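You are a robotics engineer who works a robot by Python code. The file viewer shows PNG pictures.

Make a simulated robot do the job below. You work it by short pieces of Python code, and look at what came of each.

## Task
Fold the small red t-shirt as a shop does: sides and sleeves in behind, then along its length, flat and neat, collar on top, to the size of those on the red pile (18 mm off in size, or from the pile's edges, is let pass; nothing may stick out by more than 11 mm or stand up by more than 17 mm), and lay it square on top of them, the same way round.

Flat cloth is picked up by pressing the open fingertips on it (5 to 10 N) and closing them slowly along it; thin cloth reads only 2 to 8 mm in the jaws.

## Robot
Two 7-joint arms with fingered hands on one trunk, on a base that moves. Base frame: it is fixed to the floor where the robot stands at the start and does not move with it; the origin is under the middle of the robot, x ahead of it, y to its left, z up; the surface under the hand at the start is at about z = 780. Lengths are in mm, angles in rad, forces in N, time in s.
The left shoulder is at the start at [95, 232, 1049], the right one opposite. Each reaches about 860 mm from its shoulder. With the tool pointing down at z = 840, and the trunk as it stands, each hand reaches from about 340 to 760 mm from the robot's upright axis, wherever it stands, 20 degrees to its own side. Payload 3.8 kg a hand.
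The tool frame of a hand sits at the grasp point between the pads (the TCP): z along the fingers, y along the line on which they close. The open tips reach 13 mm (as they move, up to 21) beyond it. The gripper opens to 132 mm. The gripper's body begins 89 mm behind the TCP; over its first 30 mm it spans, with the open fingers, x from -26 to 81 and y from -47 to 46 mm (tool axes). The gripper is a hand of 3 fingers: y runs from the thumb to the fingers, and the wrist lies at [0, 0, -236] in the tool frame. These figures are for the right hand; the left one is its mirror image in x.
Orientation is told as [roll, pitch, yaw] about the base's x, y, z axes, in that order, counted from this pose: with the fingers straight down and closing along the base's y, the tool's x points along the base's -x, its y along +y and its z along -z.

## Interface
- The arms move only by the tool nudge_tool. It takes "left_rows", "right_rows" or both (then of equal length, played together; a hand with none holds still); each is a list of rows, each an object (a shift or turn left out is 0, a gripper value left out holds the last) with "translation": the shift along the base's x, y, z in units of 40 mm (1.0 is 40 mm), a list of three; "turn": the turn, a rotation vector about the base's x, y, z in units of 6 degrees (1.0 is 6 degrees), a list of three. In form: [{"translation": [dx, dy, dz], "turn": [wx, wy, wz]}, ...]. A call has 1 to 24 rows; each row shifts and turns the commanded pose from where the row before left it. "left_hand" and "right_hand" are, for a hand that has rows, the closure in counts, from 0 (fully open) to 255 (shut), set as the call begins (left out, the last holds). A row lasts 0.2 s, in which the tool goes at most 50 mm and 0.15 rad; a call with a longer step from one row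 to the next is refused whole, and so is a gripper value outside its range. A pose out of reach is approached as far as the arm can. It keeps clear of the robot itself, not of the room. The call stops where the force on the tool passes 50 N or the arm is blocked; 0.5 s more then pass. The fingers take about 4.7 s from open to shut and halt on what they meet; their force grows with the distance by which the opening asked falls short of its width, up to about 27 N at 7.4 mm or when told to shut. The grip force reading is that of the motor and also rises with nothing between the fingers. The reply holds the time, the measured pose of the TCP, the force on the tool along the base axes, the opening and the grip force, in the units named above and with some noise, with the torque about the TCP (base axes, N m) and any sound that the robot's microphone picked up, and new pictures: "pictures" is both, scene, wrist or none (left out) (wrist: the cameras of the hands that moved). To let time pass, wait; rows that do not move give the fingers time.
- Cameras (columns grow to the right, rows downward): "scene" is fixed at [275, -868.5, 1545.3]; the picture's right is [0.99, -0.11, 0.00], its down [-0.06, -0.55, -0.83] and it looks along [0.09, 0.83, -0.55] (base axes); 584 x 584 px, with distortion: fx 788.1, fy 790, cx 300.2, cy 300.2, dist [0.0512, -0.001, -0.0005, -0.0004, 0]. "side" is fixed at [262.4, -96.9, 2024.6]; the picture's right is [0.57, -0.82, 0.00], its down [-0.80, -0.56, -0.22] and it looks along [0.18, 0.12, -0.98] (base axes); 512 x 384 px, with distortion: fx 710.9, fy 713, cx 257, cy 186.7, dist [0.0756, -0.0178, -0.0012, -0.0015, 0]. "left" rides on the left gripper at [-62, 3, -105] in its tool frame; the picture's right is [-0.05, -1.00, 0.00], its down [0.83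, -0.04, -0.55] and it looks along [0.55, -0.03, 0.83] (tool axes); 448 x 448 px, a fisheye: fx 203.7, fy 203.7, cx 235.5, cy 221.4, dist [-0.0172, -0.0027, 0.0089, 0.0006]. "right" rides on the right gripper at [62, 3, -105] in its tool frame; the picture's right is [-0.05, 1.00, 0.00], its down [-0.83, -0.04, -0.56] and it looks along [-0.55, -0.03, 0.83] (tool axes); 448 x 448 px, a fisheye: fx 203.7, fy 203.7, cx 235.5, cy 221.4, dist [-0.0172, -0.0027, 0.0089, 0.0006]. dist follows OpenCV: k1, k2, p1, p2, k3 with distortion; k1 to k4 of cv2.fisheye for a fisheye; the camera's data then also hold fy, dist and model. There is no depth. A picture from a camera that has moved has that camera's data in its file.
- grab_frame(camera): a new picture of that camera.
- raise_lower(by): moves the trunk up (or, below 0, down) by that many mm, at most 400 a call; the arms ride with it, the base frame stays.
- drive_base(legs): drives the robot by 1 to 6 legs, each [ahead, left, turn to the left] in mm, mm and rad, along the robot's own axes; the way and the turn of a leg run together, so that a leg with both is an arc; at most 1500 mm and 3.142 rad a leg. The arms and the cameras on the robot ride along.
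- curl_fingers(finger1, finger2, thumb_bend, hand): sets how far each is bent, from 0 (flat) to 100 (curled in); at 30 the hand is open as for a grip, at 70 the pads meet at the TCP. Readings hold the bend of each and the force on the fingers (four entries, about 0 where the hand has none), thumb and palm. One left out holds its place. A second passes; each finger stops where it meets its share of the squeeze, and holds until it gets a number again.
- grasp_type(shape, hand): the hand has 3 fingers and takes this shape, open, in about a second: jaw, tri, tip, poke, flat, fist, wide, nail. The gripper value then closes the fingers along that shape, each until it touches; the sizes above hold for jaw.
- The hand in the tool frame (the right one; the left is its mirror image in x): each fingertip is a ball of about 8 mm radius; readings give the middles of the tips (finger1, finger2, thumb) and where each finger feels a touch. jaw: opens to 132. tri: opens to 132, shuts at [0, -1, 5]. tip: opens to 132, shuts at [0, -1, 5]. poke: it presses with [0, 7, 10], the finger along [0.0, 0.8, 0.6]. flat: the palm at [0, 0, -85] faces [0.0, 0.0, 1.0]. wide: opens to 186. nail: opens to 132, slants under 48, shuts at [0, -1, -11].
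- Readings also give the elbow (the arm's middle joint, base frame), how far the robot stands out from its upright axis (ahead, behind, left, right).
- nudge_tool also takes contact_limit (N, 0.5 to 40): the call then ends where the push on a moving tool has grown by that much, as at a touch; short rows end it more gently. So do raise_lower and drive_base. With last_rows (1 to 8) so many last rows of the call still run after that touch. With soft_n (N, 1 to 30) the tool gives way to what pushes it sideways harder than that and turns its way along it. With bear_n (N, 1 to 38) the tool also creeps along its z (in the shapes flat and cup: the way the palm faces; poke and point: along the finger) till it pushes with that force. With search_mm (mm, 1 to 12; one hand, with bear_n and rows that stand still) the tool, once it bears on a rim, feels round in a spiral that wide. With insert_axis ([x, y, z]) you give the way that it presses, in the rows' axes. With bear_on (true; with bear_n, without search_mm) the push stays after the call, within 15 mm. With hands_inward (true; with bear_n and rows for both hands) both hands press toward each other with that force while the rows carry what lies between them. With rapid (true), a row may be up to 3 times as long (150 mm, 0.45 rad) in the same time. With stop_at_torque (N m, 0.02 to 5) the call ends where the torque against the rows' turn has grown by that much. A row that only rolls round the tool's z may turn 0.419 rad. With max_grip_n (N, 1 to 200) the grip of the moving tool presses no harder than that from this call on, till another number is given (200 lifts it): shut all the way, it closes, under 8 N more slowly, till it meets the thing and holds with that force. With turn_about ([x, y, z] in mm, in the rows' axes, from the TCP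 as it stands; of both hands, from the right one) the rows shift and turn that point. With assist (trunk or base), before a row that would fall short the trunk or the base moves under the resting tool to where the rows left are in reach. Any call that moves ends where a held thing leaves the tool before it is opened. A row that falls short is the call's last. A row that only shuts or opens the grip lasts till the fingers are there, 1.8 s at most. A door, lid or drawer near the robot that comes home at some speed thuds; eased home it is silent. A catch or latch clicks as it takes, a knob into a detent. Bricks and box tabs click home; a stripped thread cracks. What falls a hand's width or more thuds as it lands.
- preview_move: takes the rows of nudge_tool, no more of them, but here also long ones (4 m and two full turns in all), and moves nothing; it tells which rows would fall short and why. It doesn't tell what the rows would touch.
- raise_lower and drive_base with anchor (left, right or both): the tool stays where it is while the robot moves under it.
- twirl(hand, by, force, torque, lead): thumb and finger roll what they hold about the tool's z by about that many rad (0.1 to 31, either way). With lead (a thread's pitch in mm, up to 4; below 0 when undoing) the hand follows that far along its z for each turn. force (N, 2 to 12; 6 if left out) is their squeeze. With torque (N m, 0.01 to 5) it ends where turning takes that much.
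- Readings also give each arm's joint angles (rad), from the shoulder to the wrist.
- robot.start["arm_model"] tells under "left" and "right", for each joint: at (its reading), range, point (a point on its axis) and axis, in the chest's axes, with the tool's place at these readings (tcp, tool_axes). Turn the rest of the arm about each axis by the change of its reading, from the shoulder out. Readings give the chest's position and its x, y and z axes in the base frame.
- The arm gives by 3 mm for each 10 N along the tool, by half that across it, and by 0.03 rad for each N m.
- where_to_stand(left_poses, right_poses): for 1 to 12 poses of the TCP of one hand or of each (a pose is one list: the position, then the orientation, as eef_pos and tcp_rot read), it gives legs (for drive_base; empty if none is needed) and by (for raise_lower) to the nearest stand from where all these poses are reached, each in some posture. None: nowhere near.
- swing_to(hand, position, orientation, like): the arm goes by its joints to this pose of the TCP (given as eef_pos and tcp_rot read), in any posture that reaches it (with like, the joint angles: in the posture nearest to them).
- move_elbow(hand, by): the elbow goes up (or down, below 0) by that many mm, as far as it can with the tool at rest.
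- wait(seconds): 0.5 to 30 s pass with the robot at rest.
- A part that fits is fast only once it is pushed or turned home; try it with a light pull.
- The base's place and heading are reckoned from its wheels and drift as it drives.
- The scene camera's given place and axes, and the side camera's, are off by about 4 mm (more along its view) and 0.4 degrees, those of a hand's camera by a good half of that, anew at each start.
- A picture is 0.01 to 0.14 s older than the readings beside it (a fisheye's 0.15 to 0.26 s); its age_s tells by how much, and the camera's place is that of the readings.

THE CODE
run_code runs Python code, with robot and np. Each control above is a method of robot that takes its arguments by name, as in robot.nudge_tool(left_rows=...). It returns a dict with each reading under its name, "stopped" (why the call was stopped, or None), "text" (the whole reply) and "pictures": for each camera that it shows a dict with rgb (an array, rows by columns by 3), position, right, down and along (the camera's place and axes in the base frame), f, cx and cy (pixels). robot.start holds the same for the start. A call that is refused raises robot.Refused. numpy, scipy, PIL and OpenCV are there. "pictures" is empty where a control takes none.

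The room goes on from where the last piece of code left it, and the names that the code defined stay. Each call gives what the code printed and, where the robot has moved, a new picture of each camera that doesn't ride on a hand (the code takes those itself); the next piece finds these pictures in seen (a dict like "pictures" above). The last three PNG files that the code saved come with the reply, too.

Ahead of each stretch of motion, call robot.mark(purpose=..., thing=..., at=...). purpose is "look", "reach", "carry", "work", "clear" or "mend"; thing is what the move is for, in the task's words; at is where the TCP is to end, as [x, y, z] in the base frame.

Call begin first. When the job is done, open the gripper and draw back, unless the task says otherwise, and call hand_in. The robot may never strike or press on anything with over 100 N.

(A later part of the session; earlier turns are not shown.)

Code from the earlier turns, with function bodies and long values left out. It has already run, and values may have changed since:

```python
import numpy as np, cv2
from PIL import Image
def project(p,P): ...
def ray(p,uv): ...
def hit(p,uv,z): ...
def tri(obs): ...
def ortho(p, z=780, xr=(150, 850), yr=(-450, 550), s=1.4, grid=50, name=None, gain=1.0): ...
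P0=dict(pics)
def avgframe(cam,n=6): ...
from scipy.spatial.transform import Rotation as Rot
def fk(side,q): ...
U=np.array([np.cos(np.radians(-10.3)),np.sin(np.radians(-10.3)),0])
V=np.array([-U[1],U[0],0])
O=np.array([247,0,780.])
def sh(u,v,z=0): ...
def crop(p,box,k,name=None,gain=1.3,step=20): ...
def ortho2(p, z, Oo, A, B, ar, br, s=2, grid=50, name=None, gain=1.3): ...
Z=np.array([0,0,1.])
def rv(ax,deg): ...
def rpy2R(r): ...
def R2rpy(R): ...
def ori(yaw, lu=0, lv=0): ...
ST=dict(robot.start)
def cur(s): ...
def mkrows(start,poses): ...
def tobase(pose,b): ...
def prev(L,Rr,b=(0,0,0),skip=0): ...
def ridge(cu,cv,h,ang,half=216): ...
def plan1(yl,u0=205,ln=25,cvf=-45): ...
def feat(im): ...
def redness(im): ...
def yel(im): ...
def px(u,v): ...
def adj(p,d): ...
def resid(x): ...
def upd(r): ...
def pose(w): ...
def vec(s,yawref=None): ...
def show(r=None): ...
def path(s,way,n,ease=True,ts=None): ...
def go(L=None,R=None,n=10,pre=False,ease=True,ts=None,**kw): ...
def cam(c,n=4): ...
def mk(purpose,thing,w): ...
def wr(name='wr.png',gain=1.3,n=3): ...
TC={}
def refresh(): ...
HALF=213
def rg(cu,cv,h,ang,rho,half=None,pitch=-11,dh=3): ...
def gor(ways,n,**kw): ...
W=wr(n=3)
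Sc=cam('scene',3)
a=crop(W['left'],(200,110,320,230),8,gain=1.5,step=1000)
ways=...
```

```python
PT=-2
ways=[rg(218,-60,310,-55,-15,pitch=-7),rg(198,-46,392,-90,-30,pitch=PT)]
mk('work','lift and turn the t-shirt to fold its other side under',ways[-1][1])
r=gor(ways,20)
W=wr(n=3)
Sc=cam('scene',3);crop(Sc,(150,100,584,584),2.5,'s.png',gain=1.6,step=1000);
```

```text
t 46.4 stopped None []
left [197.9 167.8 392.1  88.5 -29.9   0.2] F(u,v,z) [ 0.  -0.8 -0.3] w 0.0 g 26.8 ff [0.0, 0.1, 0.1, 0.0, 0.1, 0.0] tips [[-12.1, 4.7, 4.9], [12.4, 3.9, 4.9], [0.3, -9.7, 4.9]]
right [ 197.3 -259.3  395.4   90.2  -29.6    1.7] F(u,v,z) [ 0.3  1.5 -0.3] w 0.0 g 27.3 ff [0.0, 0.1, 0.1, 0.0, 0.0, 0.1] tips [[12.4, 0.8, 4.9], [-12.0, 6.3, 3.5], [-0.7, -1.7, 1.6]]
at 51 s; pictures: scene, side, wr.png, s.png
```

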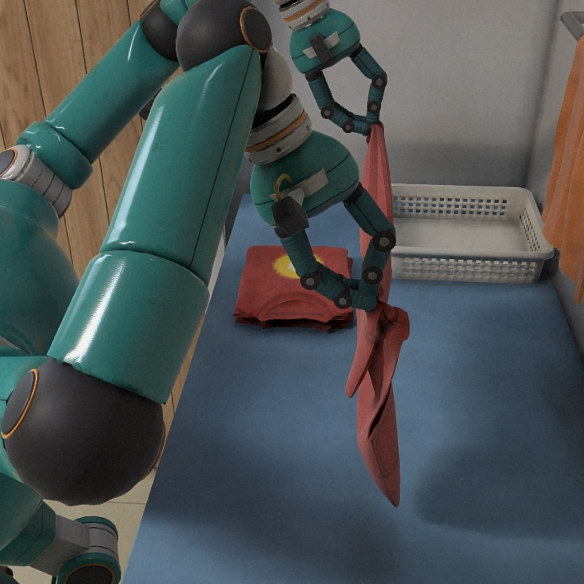

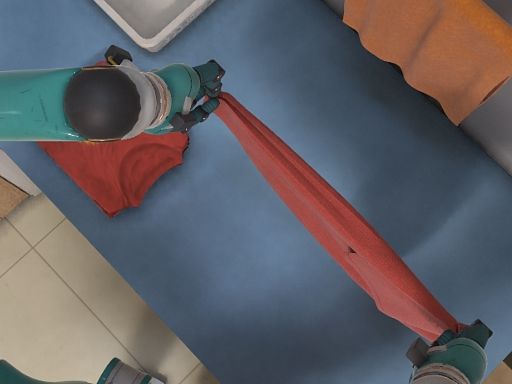

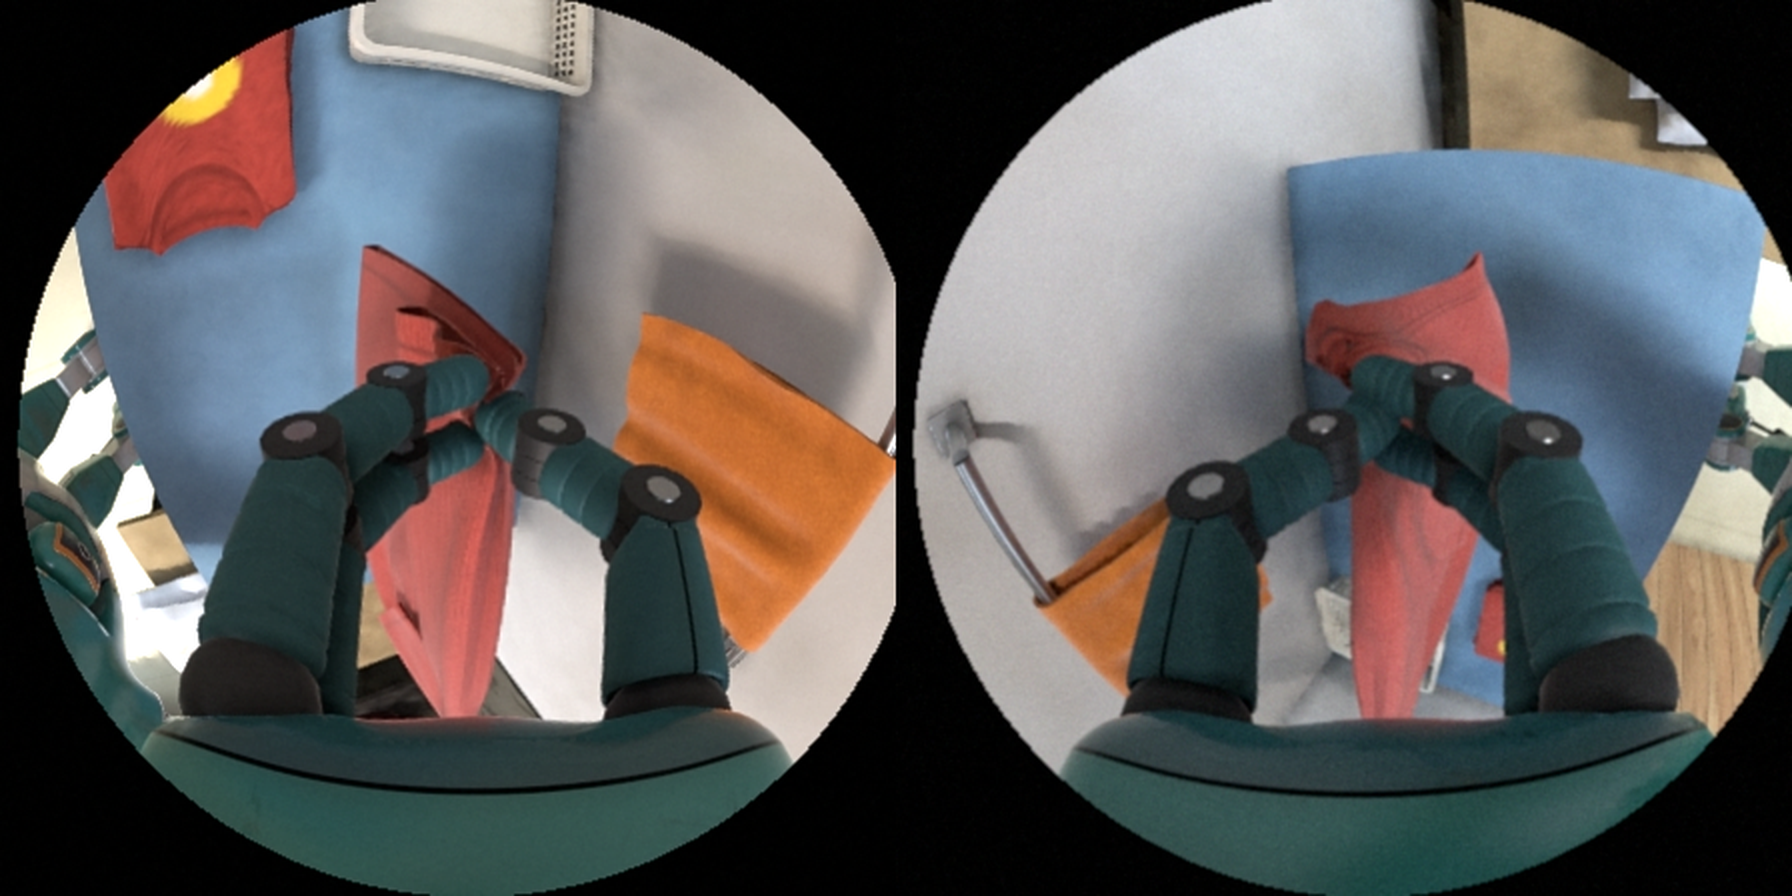

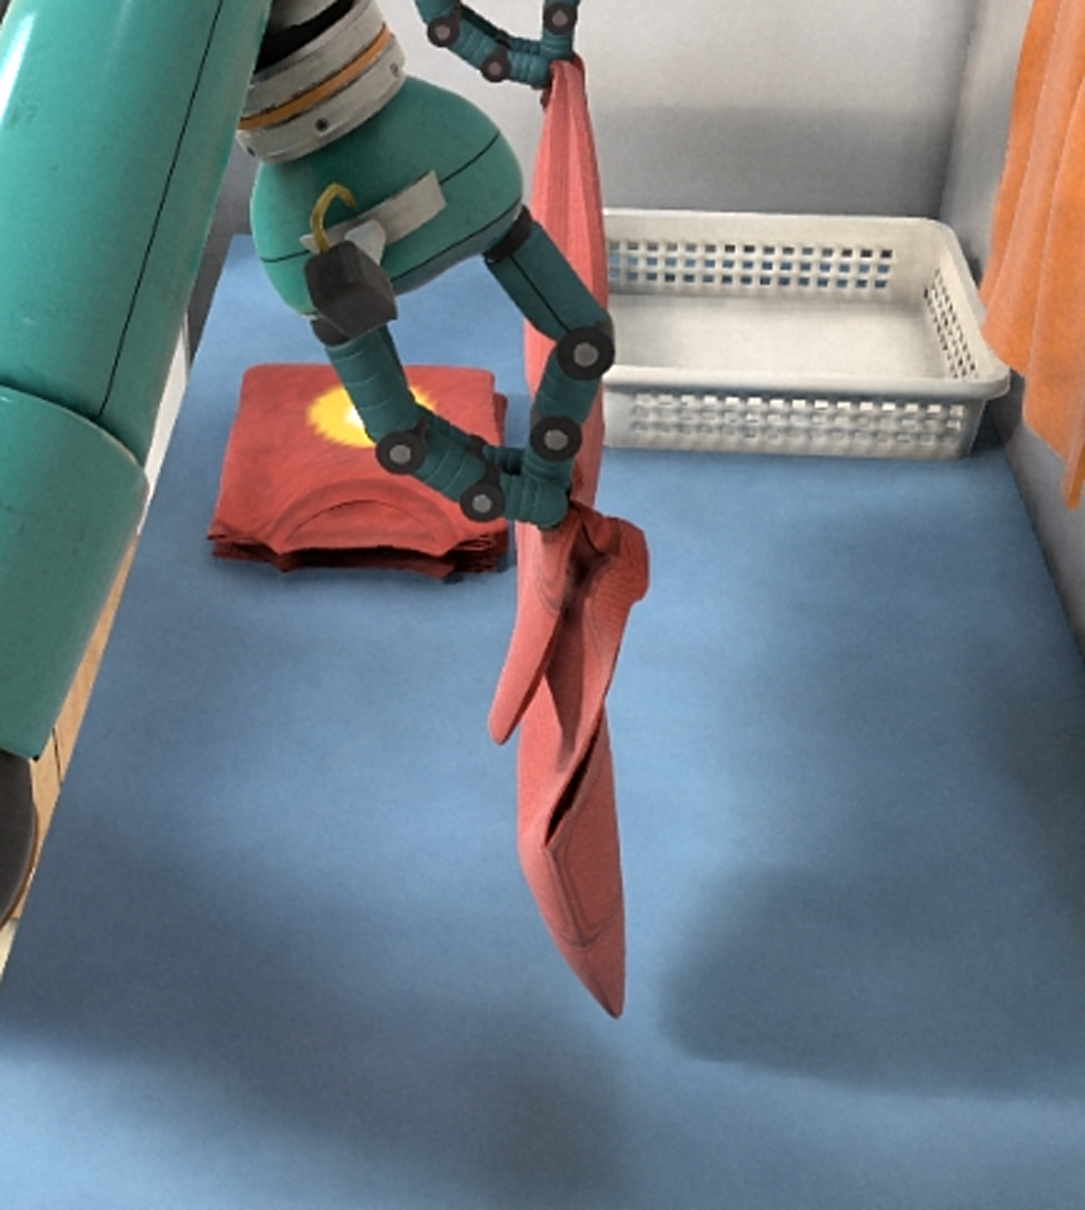

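```python
def hitv(p,uv,v):
    d=ray(p,uv);t=(v-(p['position']-O)@V)/(d@V);X=p['position']+t*d-O;return np.array([X@U,X@V,X[2]])
print('far tip',hitv(Sc,(397,506),-195).round(),'near tip',hitv(Sc,(349.5,396),-195).round())
HALF=212
ways=[rg(232,-46,368,-90,-30,pitch=PT),rg(325,-46,283,-90,-30,pitch=PT),rg(414,-46,200,-90,-30,pitch=PT)]
mk('work','lay the far sleeve and side of the t-shirt down',ways[-1][1])
r=gor(ways,18,ts=[0.15,0.58,1])
W=wr(n=2)
Sc=cam('scene',3);crop(Sc,(250,150,584,584),2.5,'s.png',gain=1.6,step=1000);
Sd=cam('side',3);ortho2(Sd,783,O,U,V,(0,600),(-420,420),s=1.8,name='a.png');
```

```text
far tip [ 254. -195.   60.] near tip [ 193. -195.  222.]
t 54.8 stopped None []
left [413.9 166.9 200.2  89.1 -29.9  -0. ] F(u,v,z) [-0.2 -0.6  0.1] w 0.0 g 27.1 ff [0.0, 0.1, 0.0, 0.0, 0.0, 0.0] tips [[-12.1, 4.7, 4.9], [12.4, 3.9, 4.9], [0.3, -9.7, 4.9]]
right [ 414.2 -257.8  202.7   89.8  -30.4    2.3] F(u,v,z) [0.2 0.7 0. ] w 0.0 g 26.9 ff [0.0, 0.0, 0.0, 0.0, 0.0, 0.1] tips [[12.4, 0.8, 4.9], [-12.0, 6.3, 3.5], [-0.7, -1.7, 1.6]]
at 56 s; pictures: scene, side, wr.png, s.png, a.png
```

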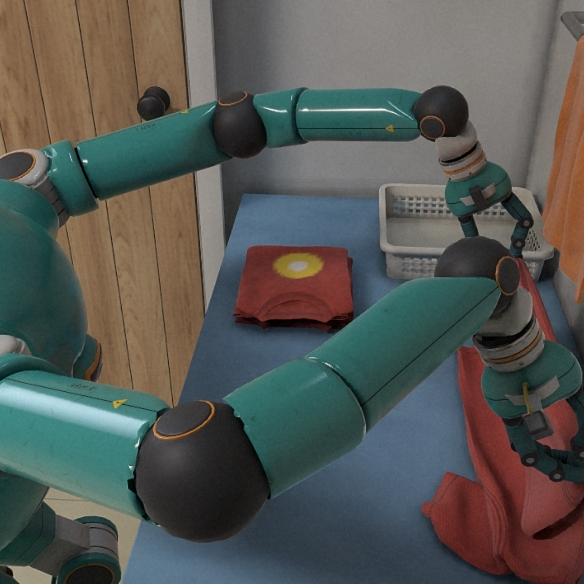

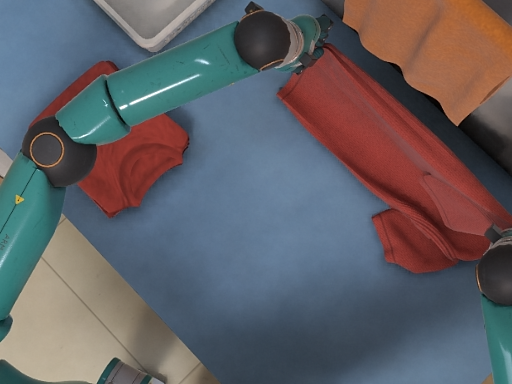

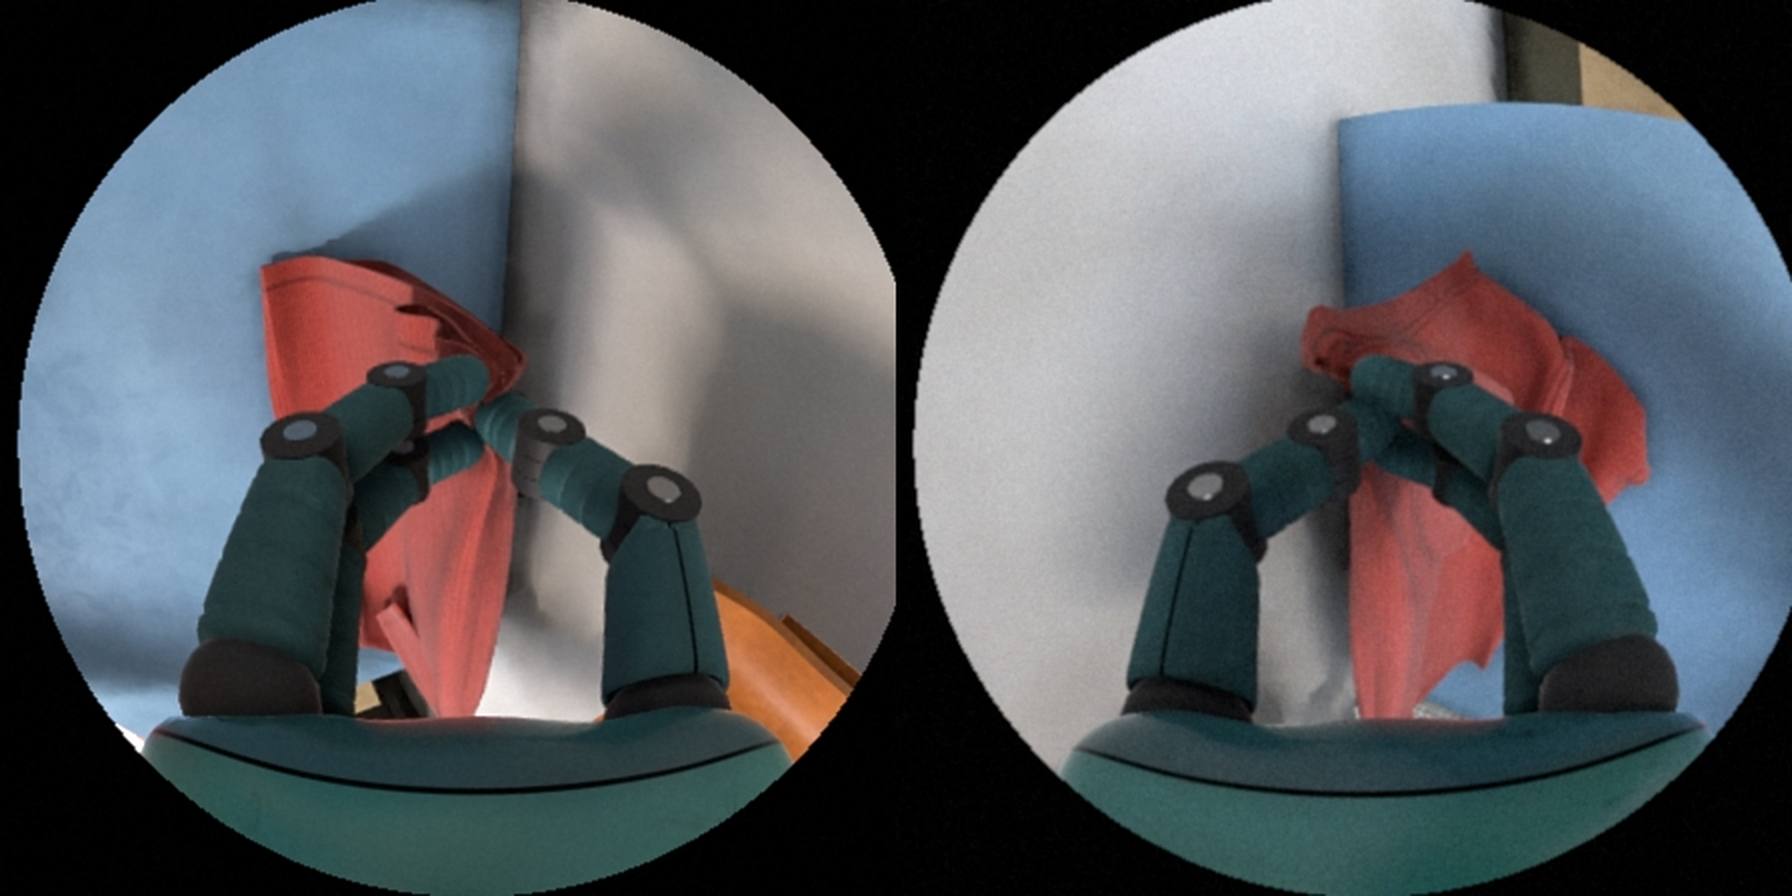

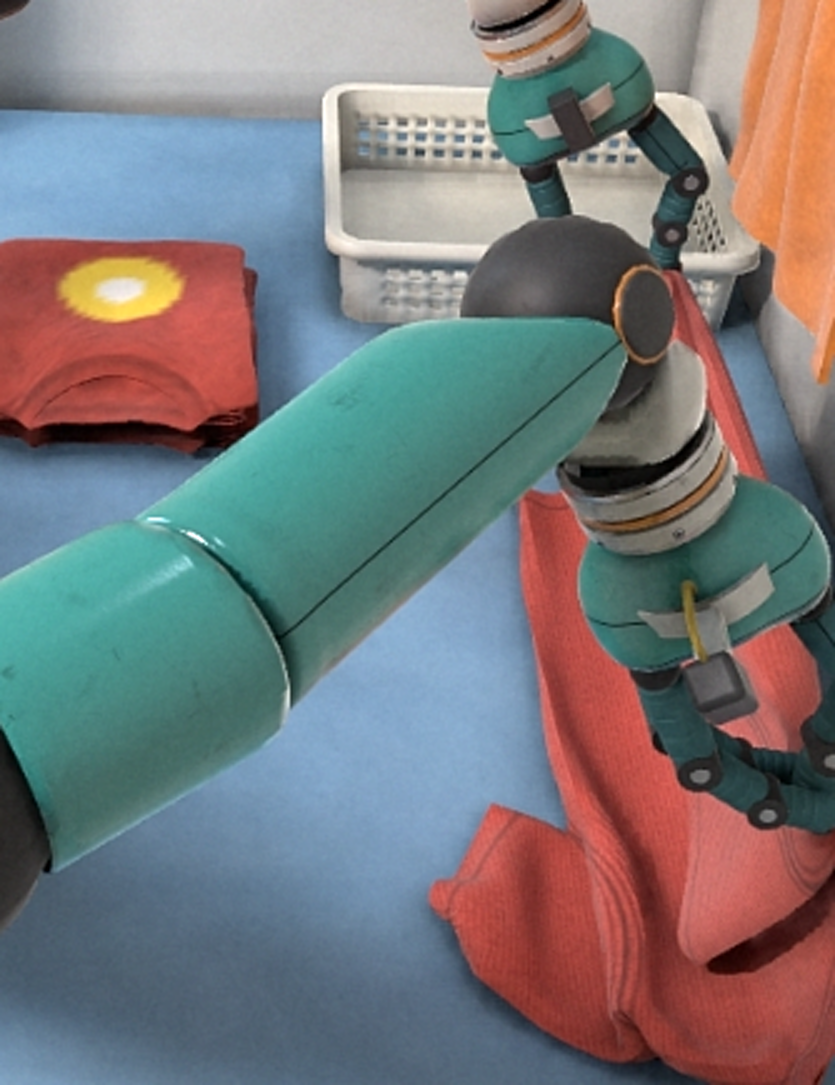

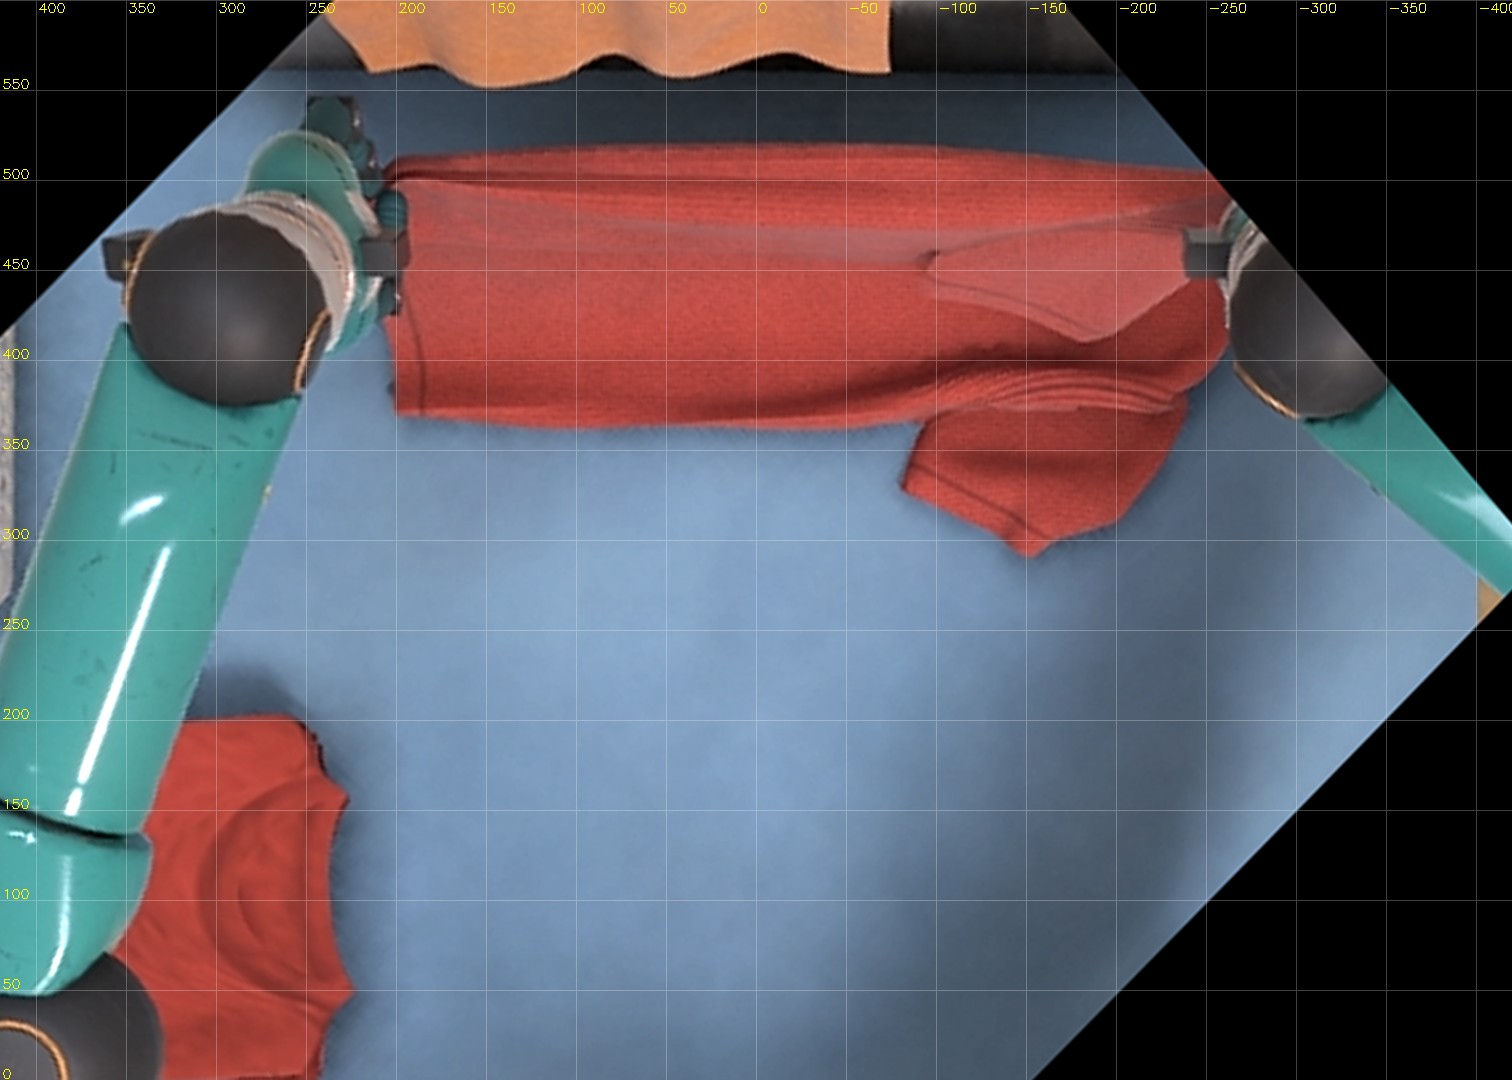

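```python
W=wr(n=6)
a=crop(W['left'],(110,105,290,345),4.5,gain=1.4,step=20);b=crop(W['right'],(190,105,390,345),4.5,gain=1.4,step=20)
Image.fromarray(np.hstack([a,b])).save('z.png')
Sd=cam('side',8);crop(Sd,(260,30,512,290),5,'a.png',gain=1.6)
Sc=cam('scene',8);crop(Sc,(400,320,584,584),4.5,'s.png',gain=1.6);
```

```text
at 56 s; pictures: z.png, a.png, s.png
```

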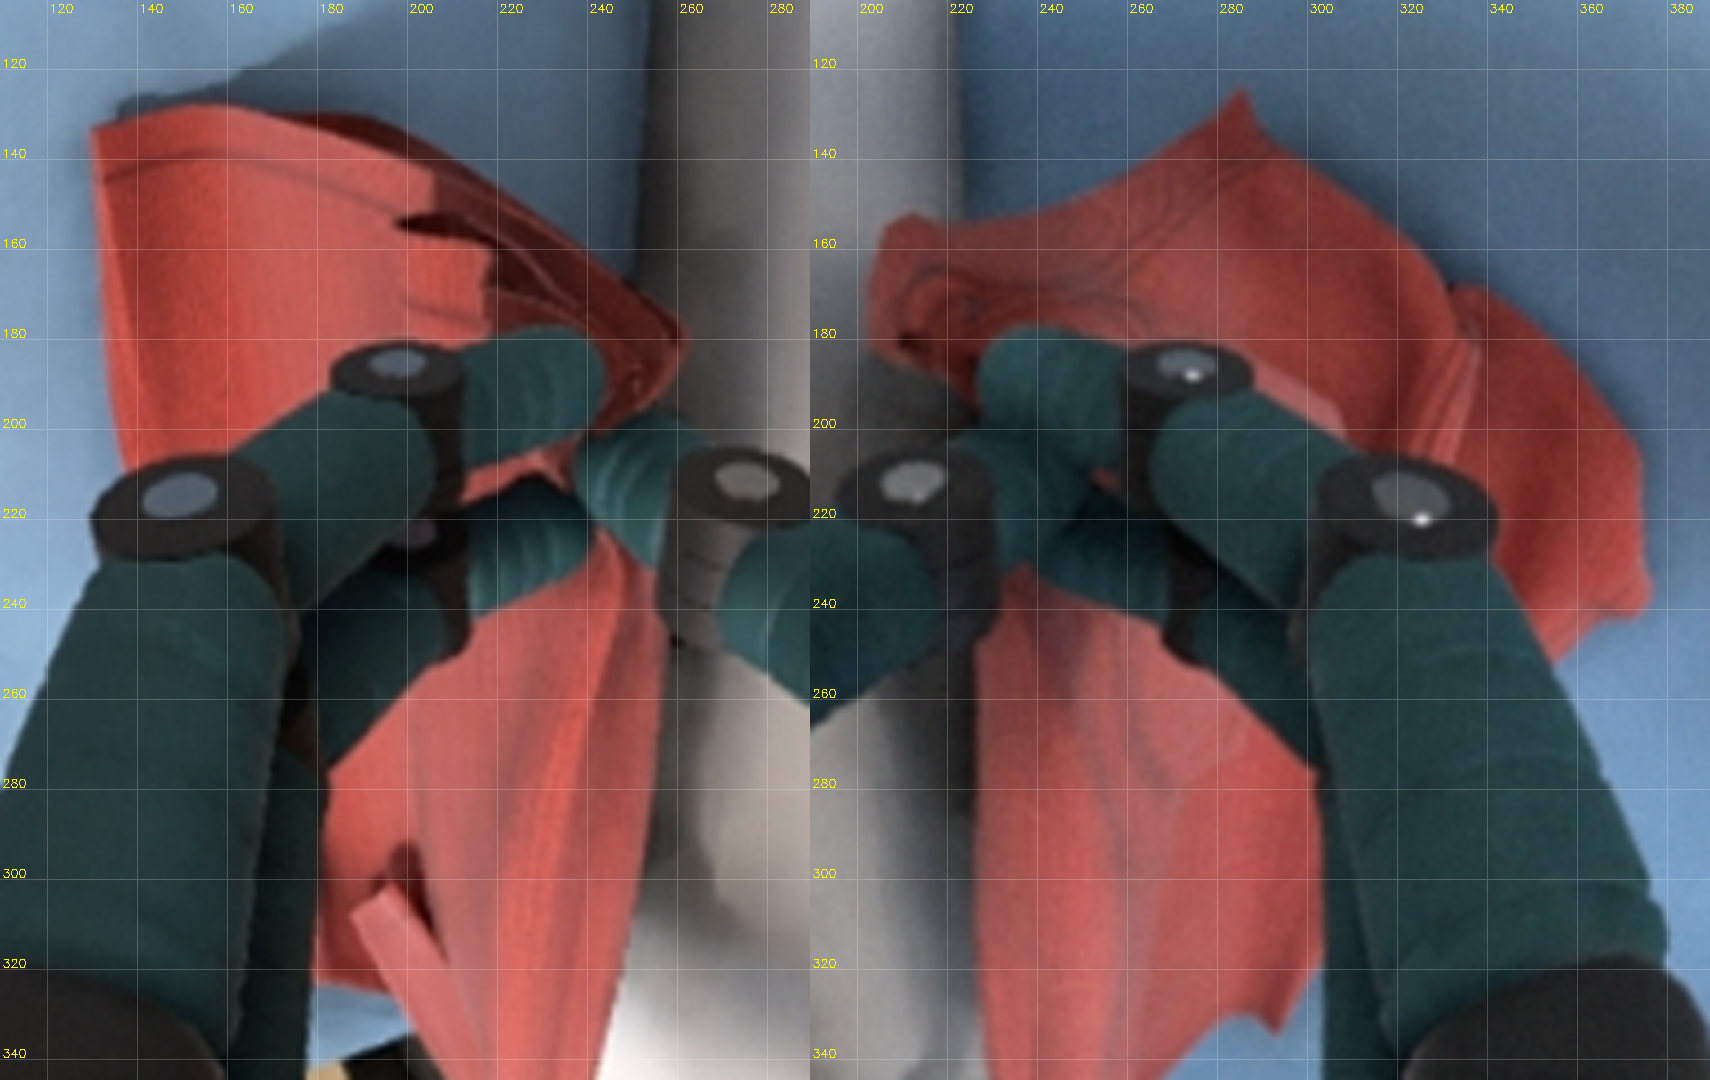

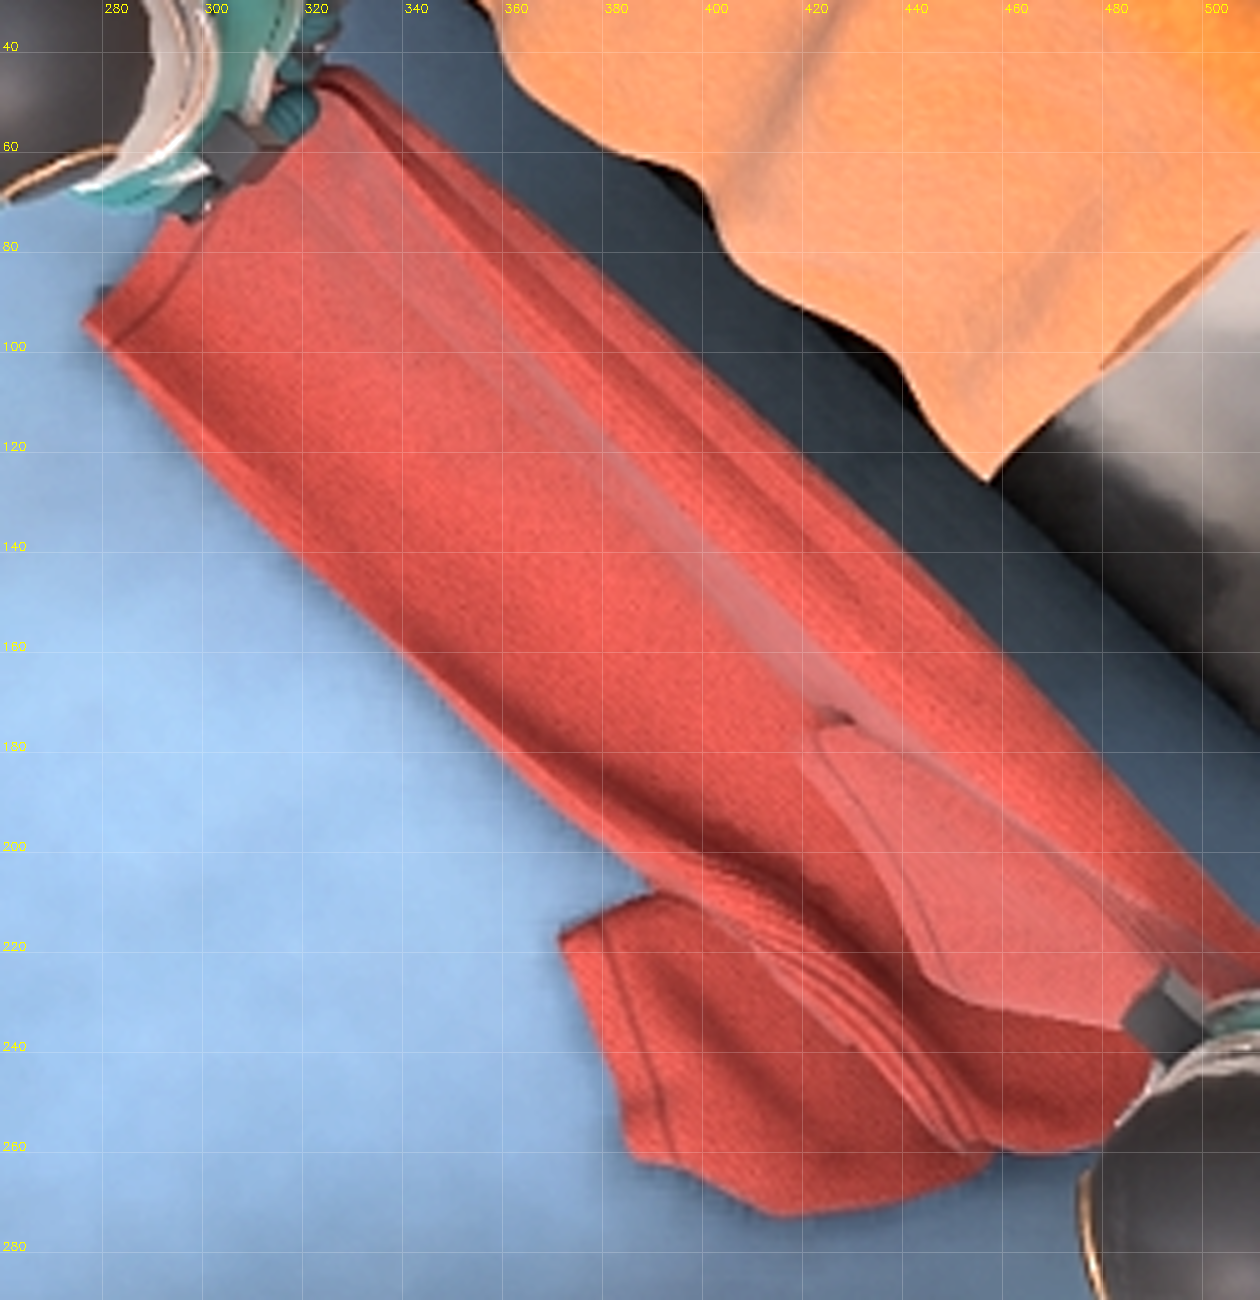

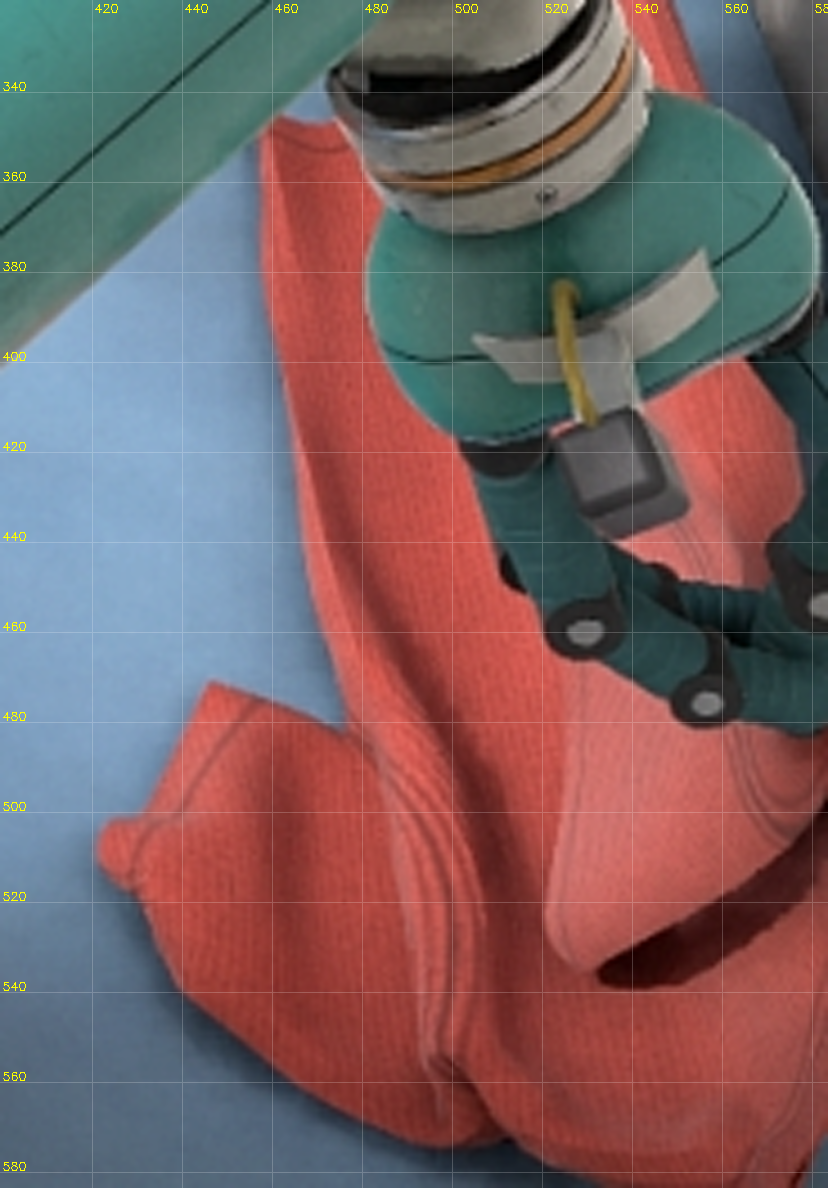

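```python
ways=[rg(330,-46,295,-90,-30,pitch=PT,half=211.5),rg(235,-46,392,-90,-30,pitch=PT,half=210.5)]
mk('mend','lift the tucked sleeve clear to lay it again',ways[-1][1])
r=gor(ways,10)
# preview the later path from the squarer stand
def rel(w,bn):
    b0=ST['robot x, y, heading'];p,R=pose(w)
    Rn=rv(Z,np.degrees(b0[2]-bn[2]));return Rn@(p-np.array([bn[0],bn[1],0]))+np.array([b0[0],b0[1],0]),Rn@R
def prevat(ways,bn):
    refresh()
    r=robot.preview_move(left_rows=mkrows(cur('left'),[rel(w[0],bn) for w in ways]),right_rows=mkrows(cur('right'),[rel(w[1],bn) for w in ways]))
    print(bn,[l[:220] for l in r['text'].split('\n') if 'fingertips' not in l])
tw=[rg(u,-46,h,-90,rho,pitch=PT) for u,h,rho in [(235,392,-30),(75,392,-30),(210,335,-30),(300,280,-30),(420,200,-36),(350,175,-45),(250,90,-45),(150,25,-40),(110,40,-40)]]
for bn in [(-135,22,-0.18),(-120,20,-0.18),(-150,25,-0.18)]: prevat(tw,bn)
```

```text
t 58.0 stopped None []
left [235.1 166.1 392.6  89.1 -29.9  -0. ] F(u,v,z) [-0.  -0.3  0. ] w 0.0 g 27.5 ff [0.1, 0.0, 0.0, 0.1, 0.0, 0.0] tips [[-12.1, 4.7, 4.9], [12.4, 3.9, 4.9], [0.3, -9.7, 4.9]]
right [ 234.  -256.6  394.3   90.   -29.9    2.2] F(u,v,z) [ 0.3  0.7 -0.5] w 0.0 g 26.9 ff [0.0, 0.0, 0.0, 0.0, 0.0, 0.0] tips [[12.4, 0.8, 4.9], [-12.0, 6.3, 3.5], [-0.7, -1.7, 1.6]]
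(-135, 22, -0.18) ['right hand would fall short: row 9 (row 9: joint 4 at its end (1 is at the shoulder); short by 6.0 mm and 0.0 rad; another posture of the arm reaches the last pose; with assist the robot looks for a place from which the ']
(-120, 20, -0.18) ['left hand would fall short: row 9 (row 9: joint 4 at its end (1 is at the shoulder); short by 22.0 mm and 0.0 rad; another posture of the arm reaches the last pose; with assist the robot looks for a place from which the ', 'right hand would fall short: row 9 (row 9: joint 4 at its end (1 is at the shoulder); short by 22.0 mm and 0.0 rad; another posture of the arm reaches the last pose; with assist the robot looks for a place from which the']
(-150, 25, -0.18) ['every row is in reach']
at 60 s; pictures: scene, side
```

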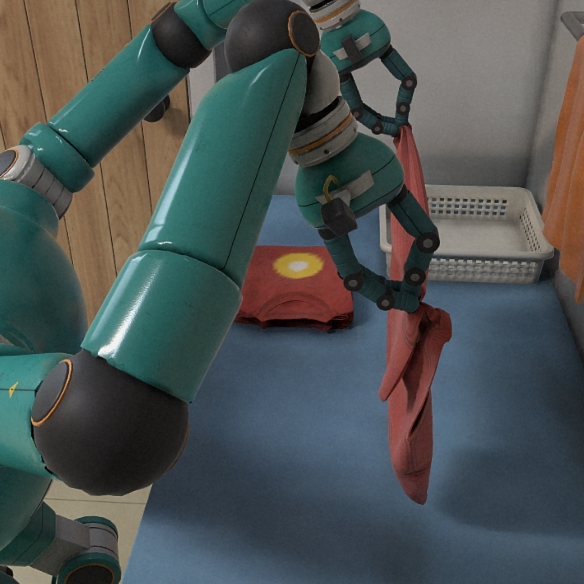

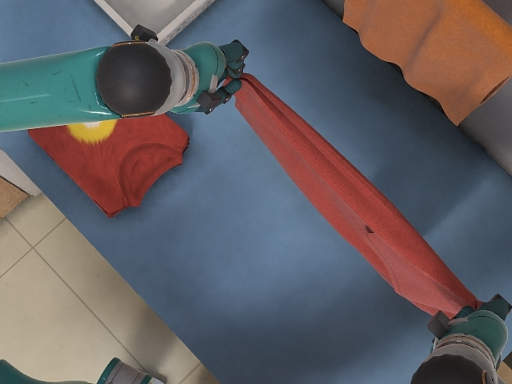

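```python
r=upd(robot.drive_base(legs=[[-70,43,-0.264]],anchor='both'));show(r);print(ST['robot x, y, heading'])
W=wr(n=2)
Sc=cam('scene',3);crop(Sc,(330,230,500,530),4,'s.png',gain=1.6,step=20);
Sd=cam('side',3)
for s in('left','right'):
    p=cur(s)[0];print(s,project(Sd,p).round(1),project(Sc,p).round(1))
```

```text
t 62.9 stopped None []
left [234.2 167.6 392.5  89.2 -30.   -0.1] F(u,v,z) [ 0.1 -0.3 -0.4] w 0.0 g 27.2 ff [0.0, 0.1, 0.1, 0.0, 0.0, 0.0] tips [[-12.1, 4.7, 4.9], [12.4, 3.9, 4.9], [0.3, -9.7, 4.9]]
right [ 235.6 -255.   394.5   90.4  -30.1    1.9] F(u,v,z) [ 0.3  0.6 -0.2] w 0.0 g 26.6 ff [0.1, 0.0, 0.0, 0.0, 0.0, 0.1] tips [[11.7, -1.9, 2.5], [-11.9, 7.1, 3.4], [0.1, 0.9, 0.5]]
[-143.9, 23.0, -0.175]
left [226.1  78. ] [389.7 121.3]
right [478.3 319.3] [404.8 291.3]
at 64 s; pictures: scene, side, wr.png, s.png
```

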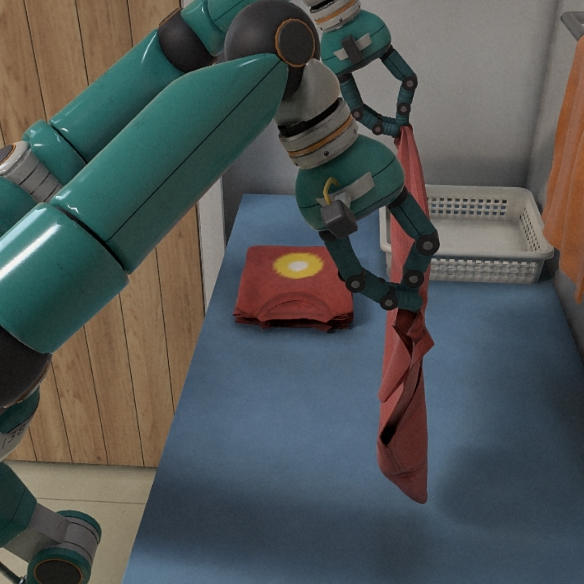

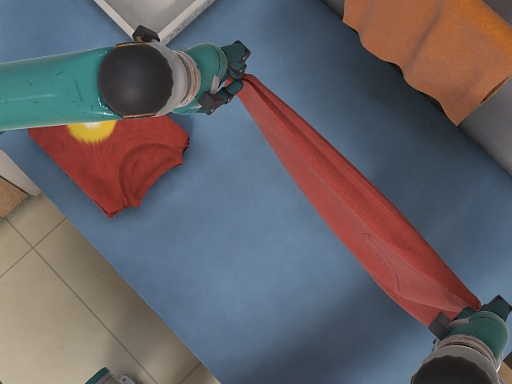

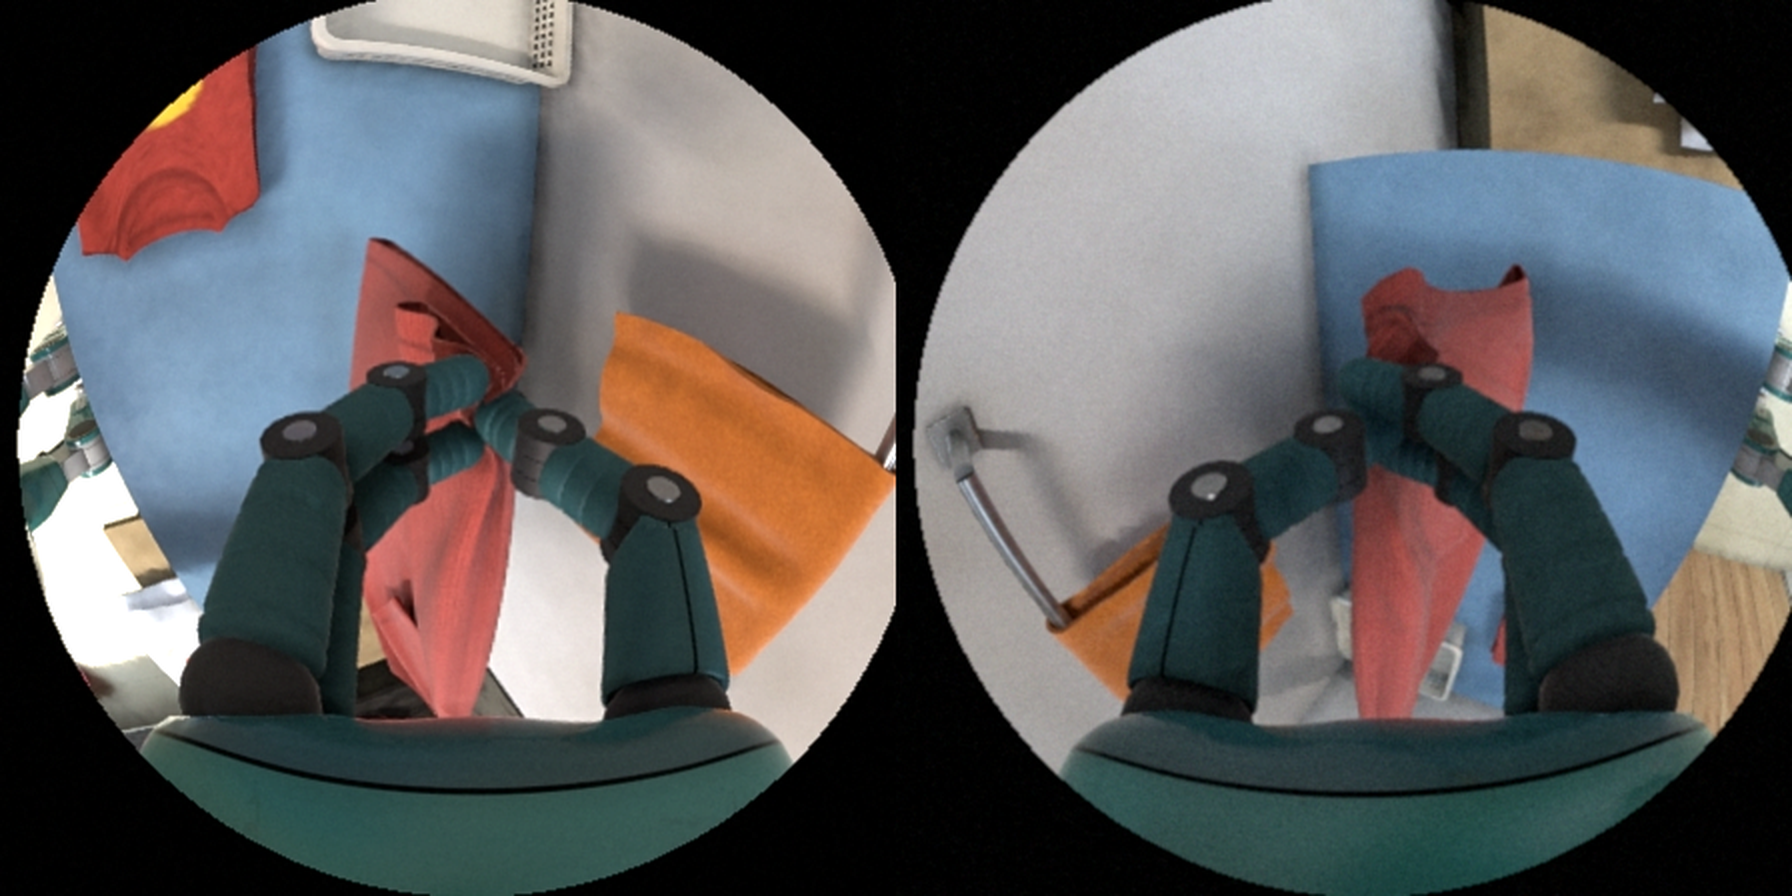

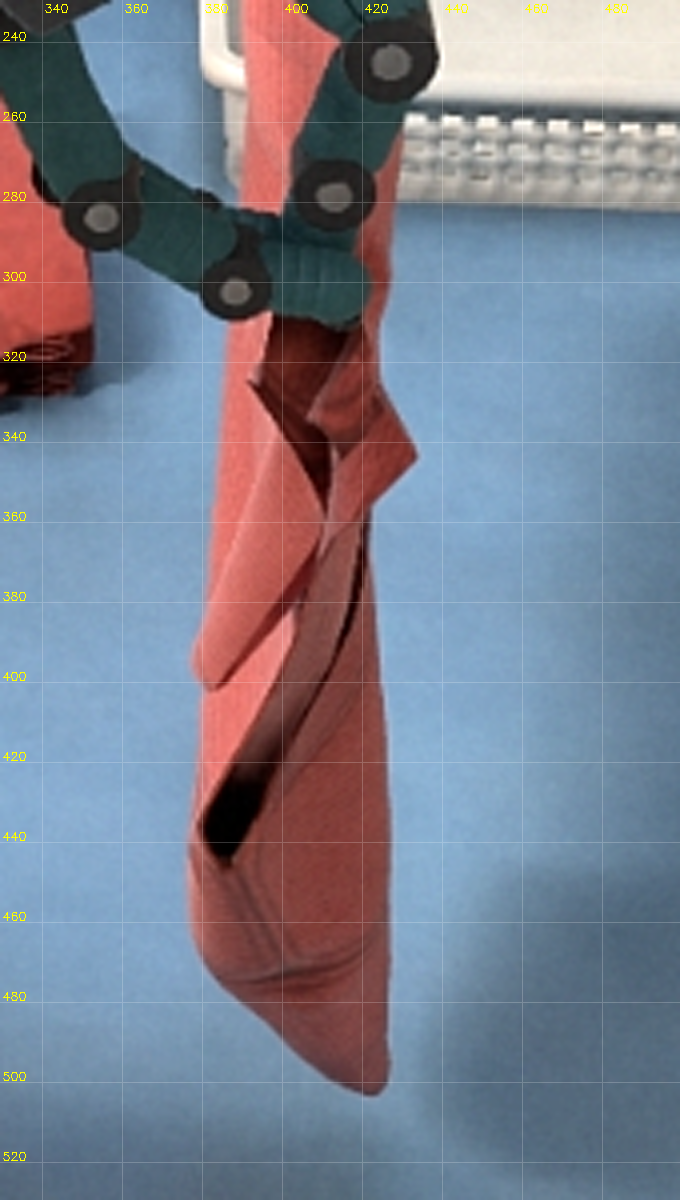

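```python
HALF=211
ways=[rg(u,-44,h,-90,rho,pitch=PT) for u,h,rho in [(72,392,-30),(105,364,-30),(215,338,-30),(310,283,-32),(412,200,-36)]]
mk('work','lay the far sleeve and side of the t-shirt down',ways[-1][1])
r=go([w[0] for w in ways],[w[1] for w in ways],24,ts=[0.25,0.36,0.55,0.76,1],max_grip_n=14)
W=wr(n=1)
Sd=cam('side',2);ortho2(Sd,783,O,U,V,(0,600),(-420,420),s=1.8,name='a.png');
```

```text
t 69.2 stopped None []
left [411.7 167.2 200.1  89.1 -35.8  -0.2] F(u,v,z) [-0.4 -0.7  0. ] w 0.0 g 14.6 ff [0.0, 0.0, 0.0, 0.0, 0.1, 0.0] tips [[-12.1, 4.7, 4.9], [12.1, 3.5, 6.1], [0.3, -9.7, 4.9]]
right [ 411.4 -254.7  203.1   89.8  -35.9    2.1] F(u,v,z) [ 0.2  0.7 -0.1] w 0.0 g 13.6 ff [0.1, 0.0, 0.1, 0.0, 0.0, 0.0] tips [[10.9, -0.2, 4.3], [-12.0, 7.9, 3.1], [-0.1, 0.5, 1.5]]
at 70 s; pictures: scene, side, wr.png, a.png
```

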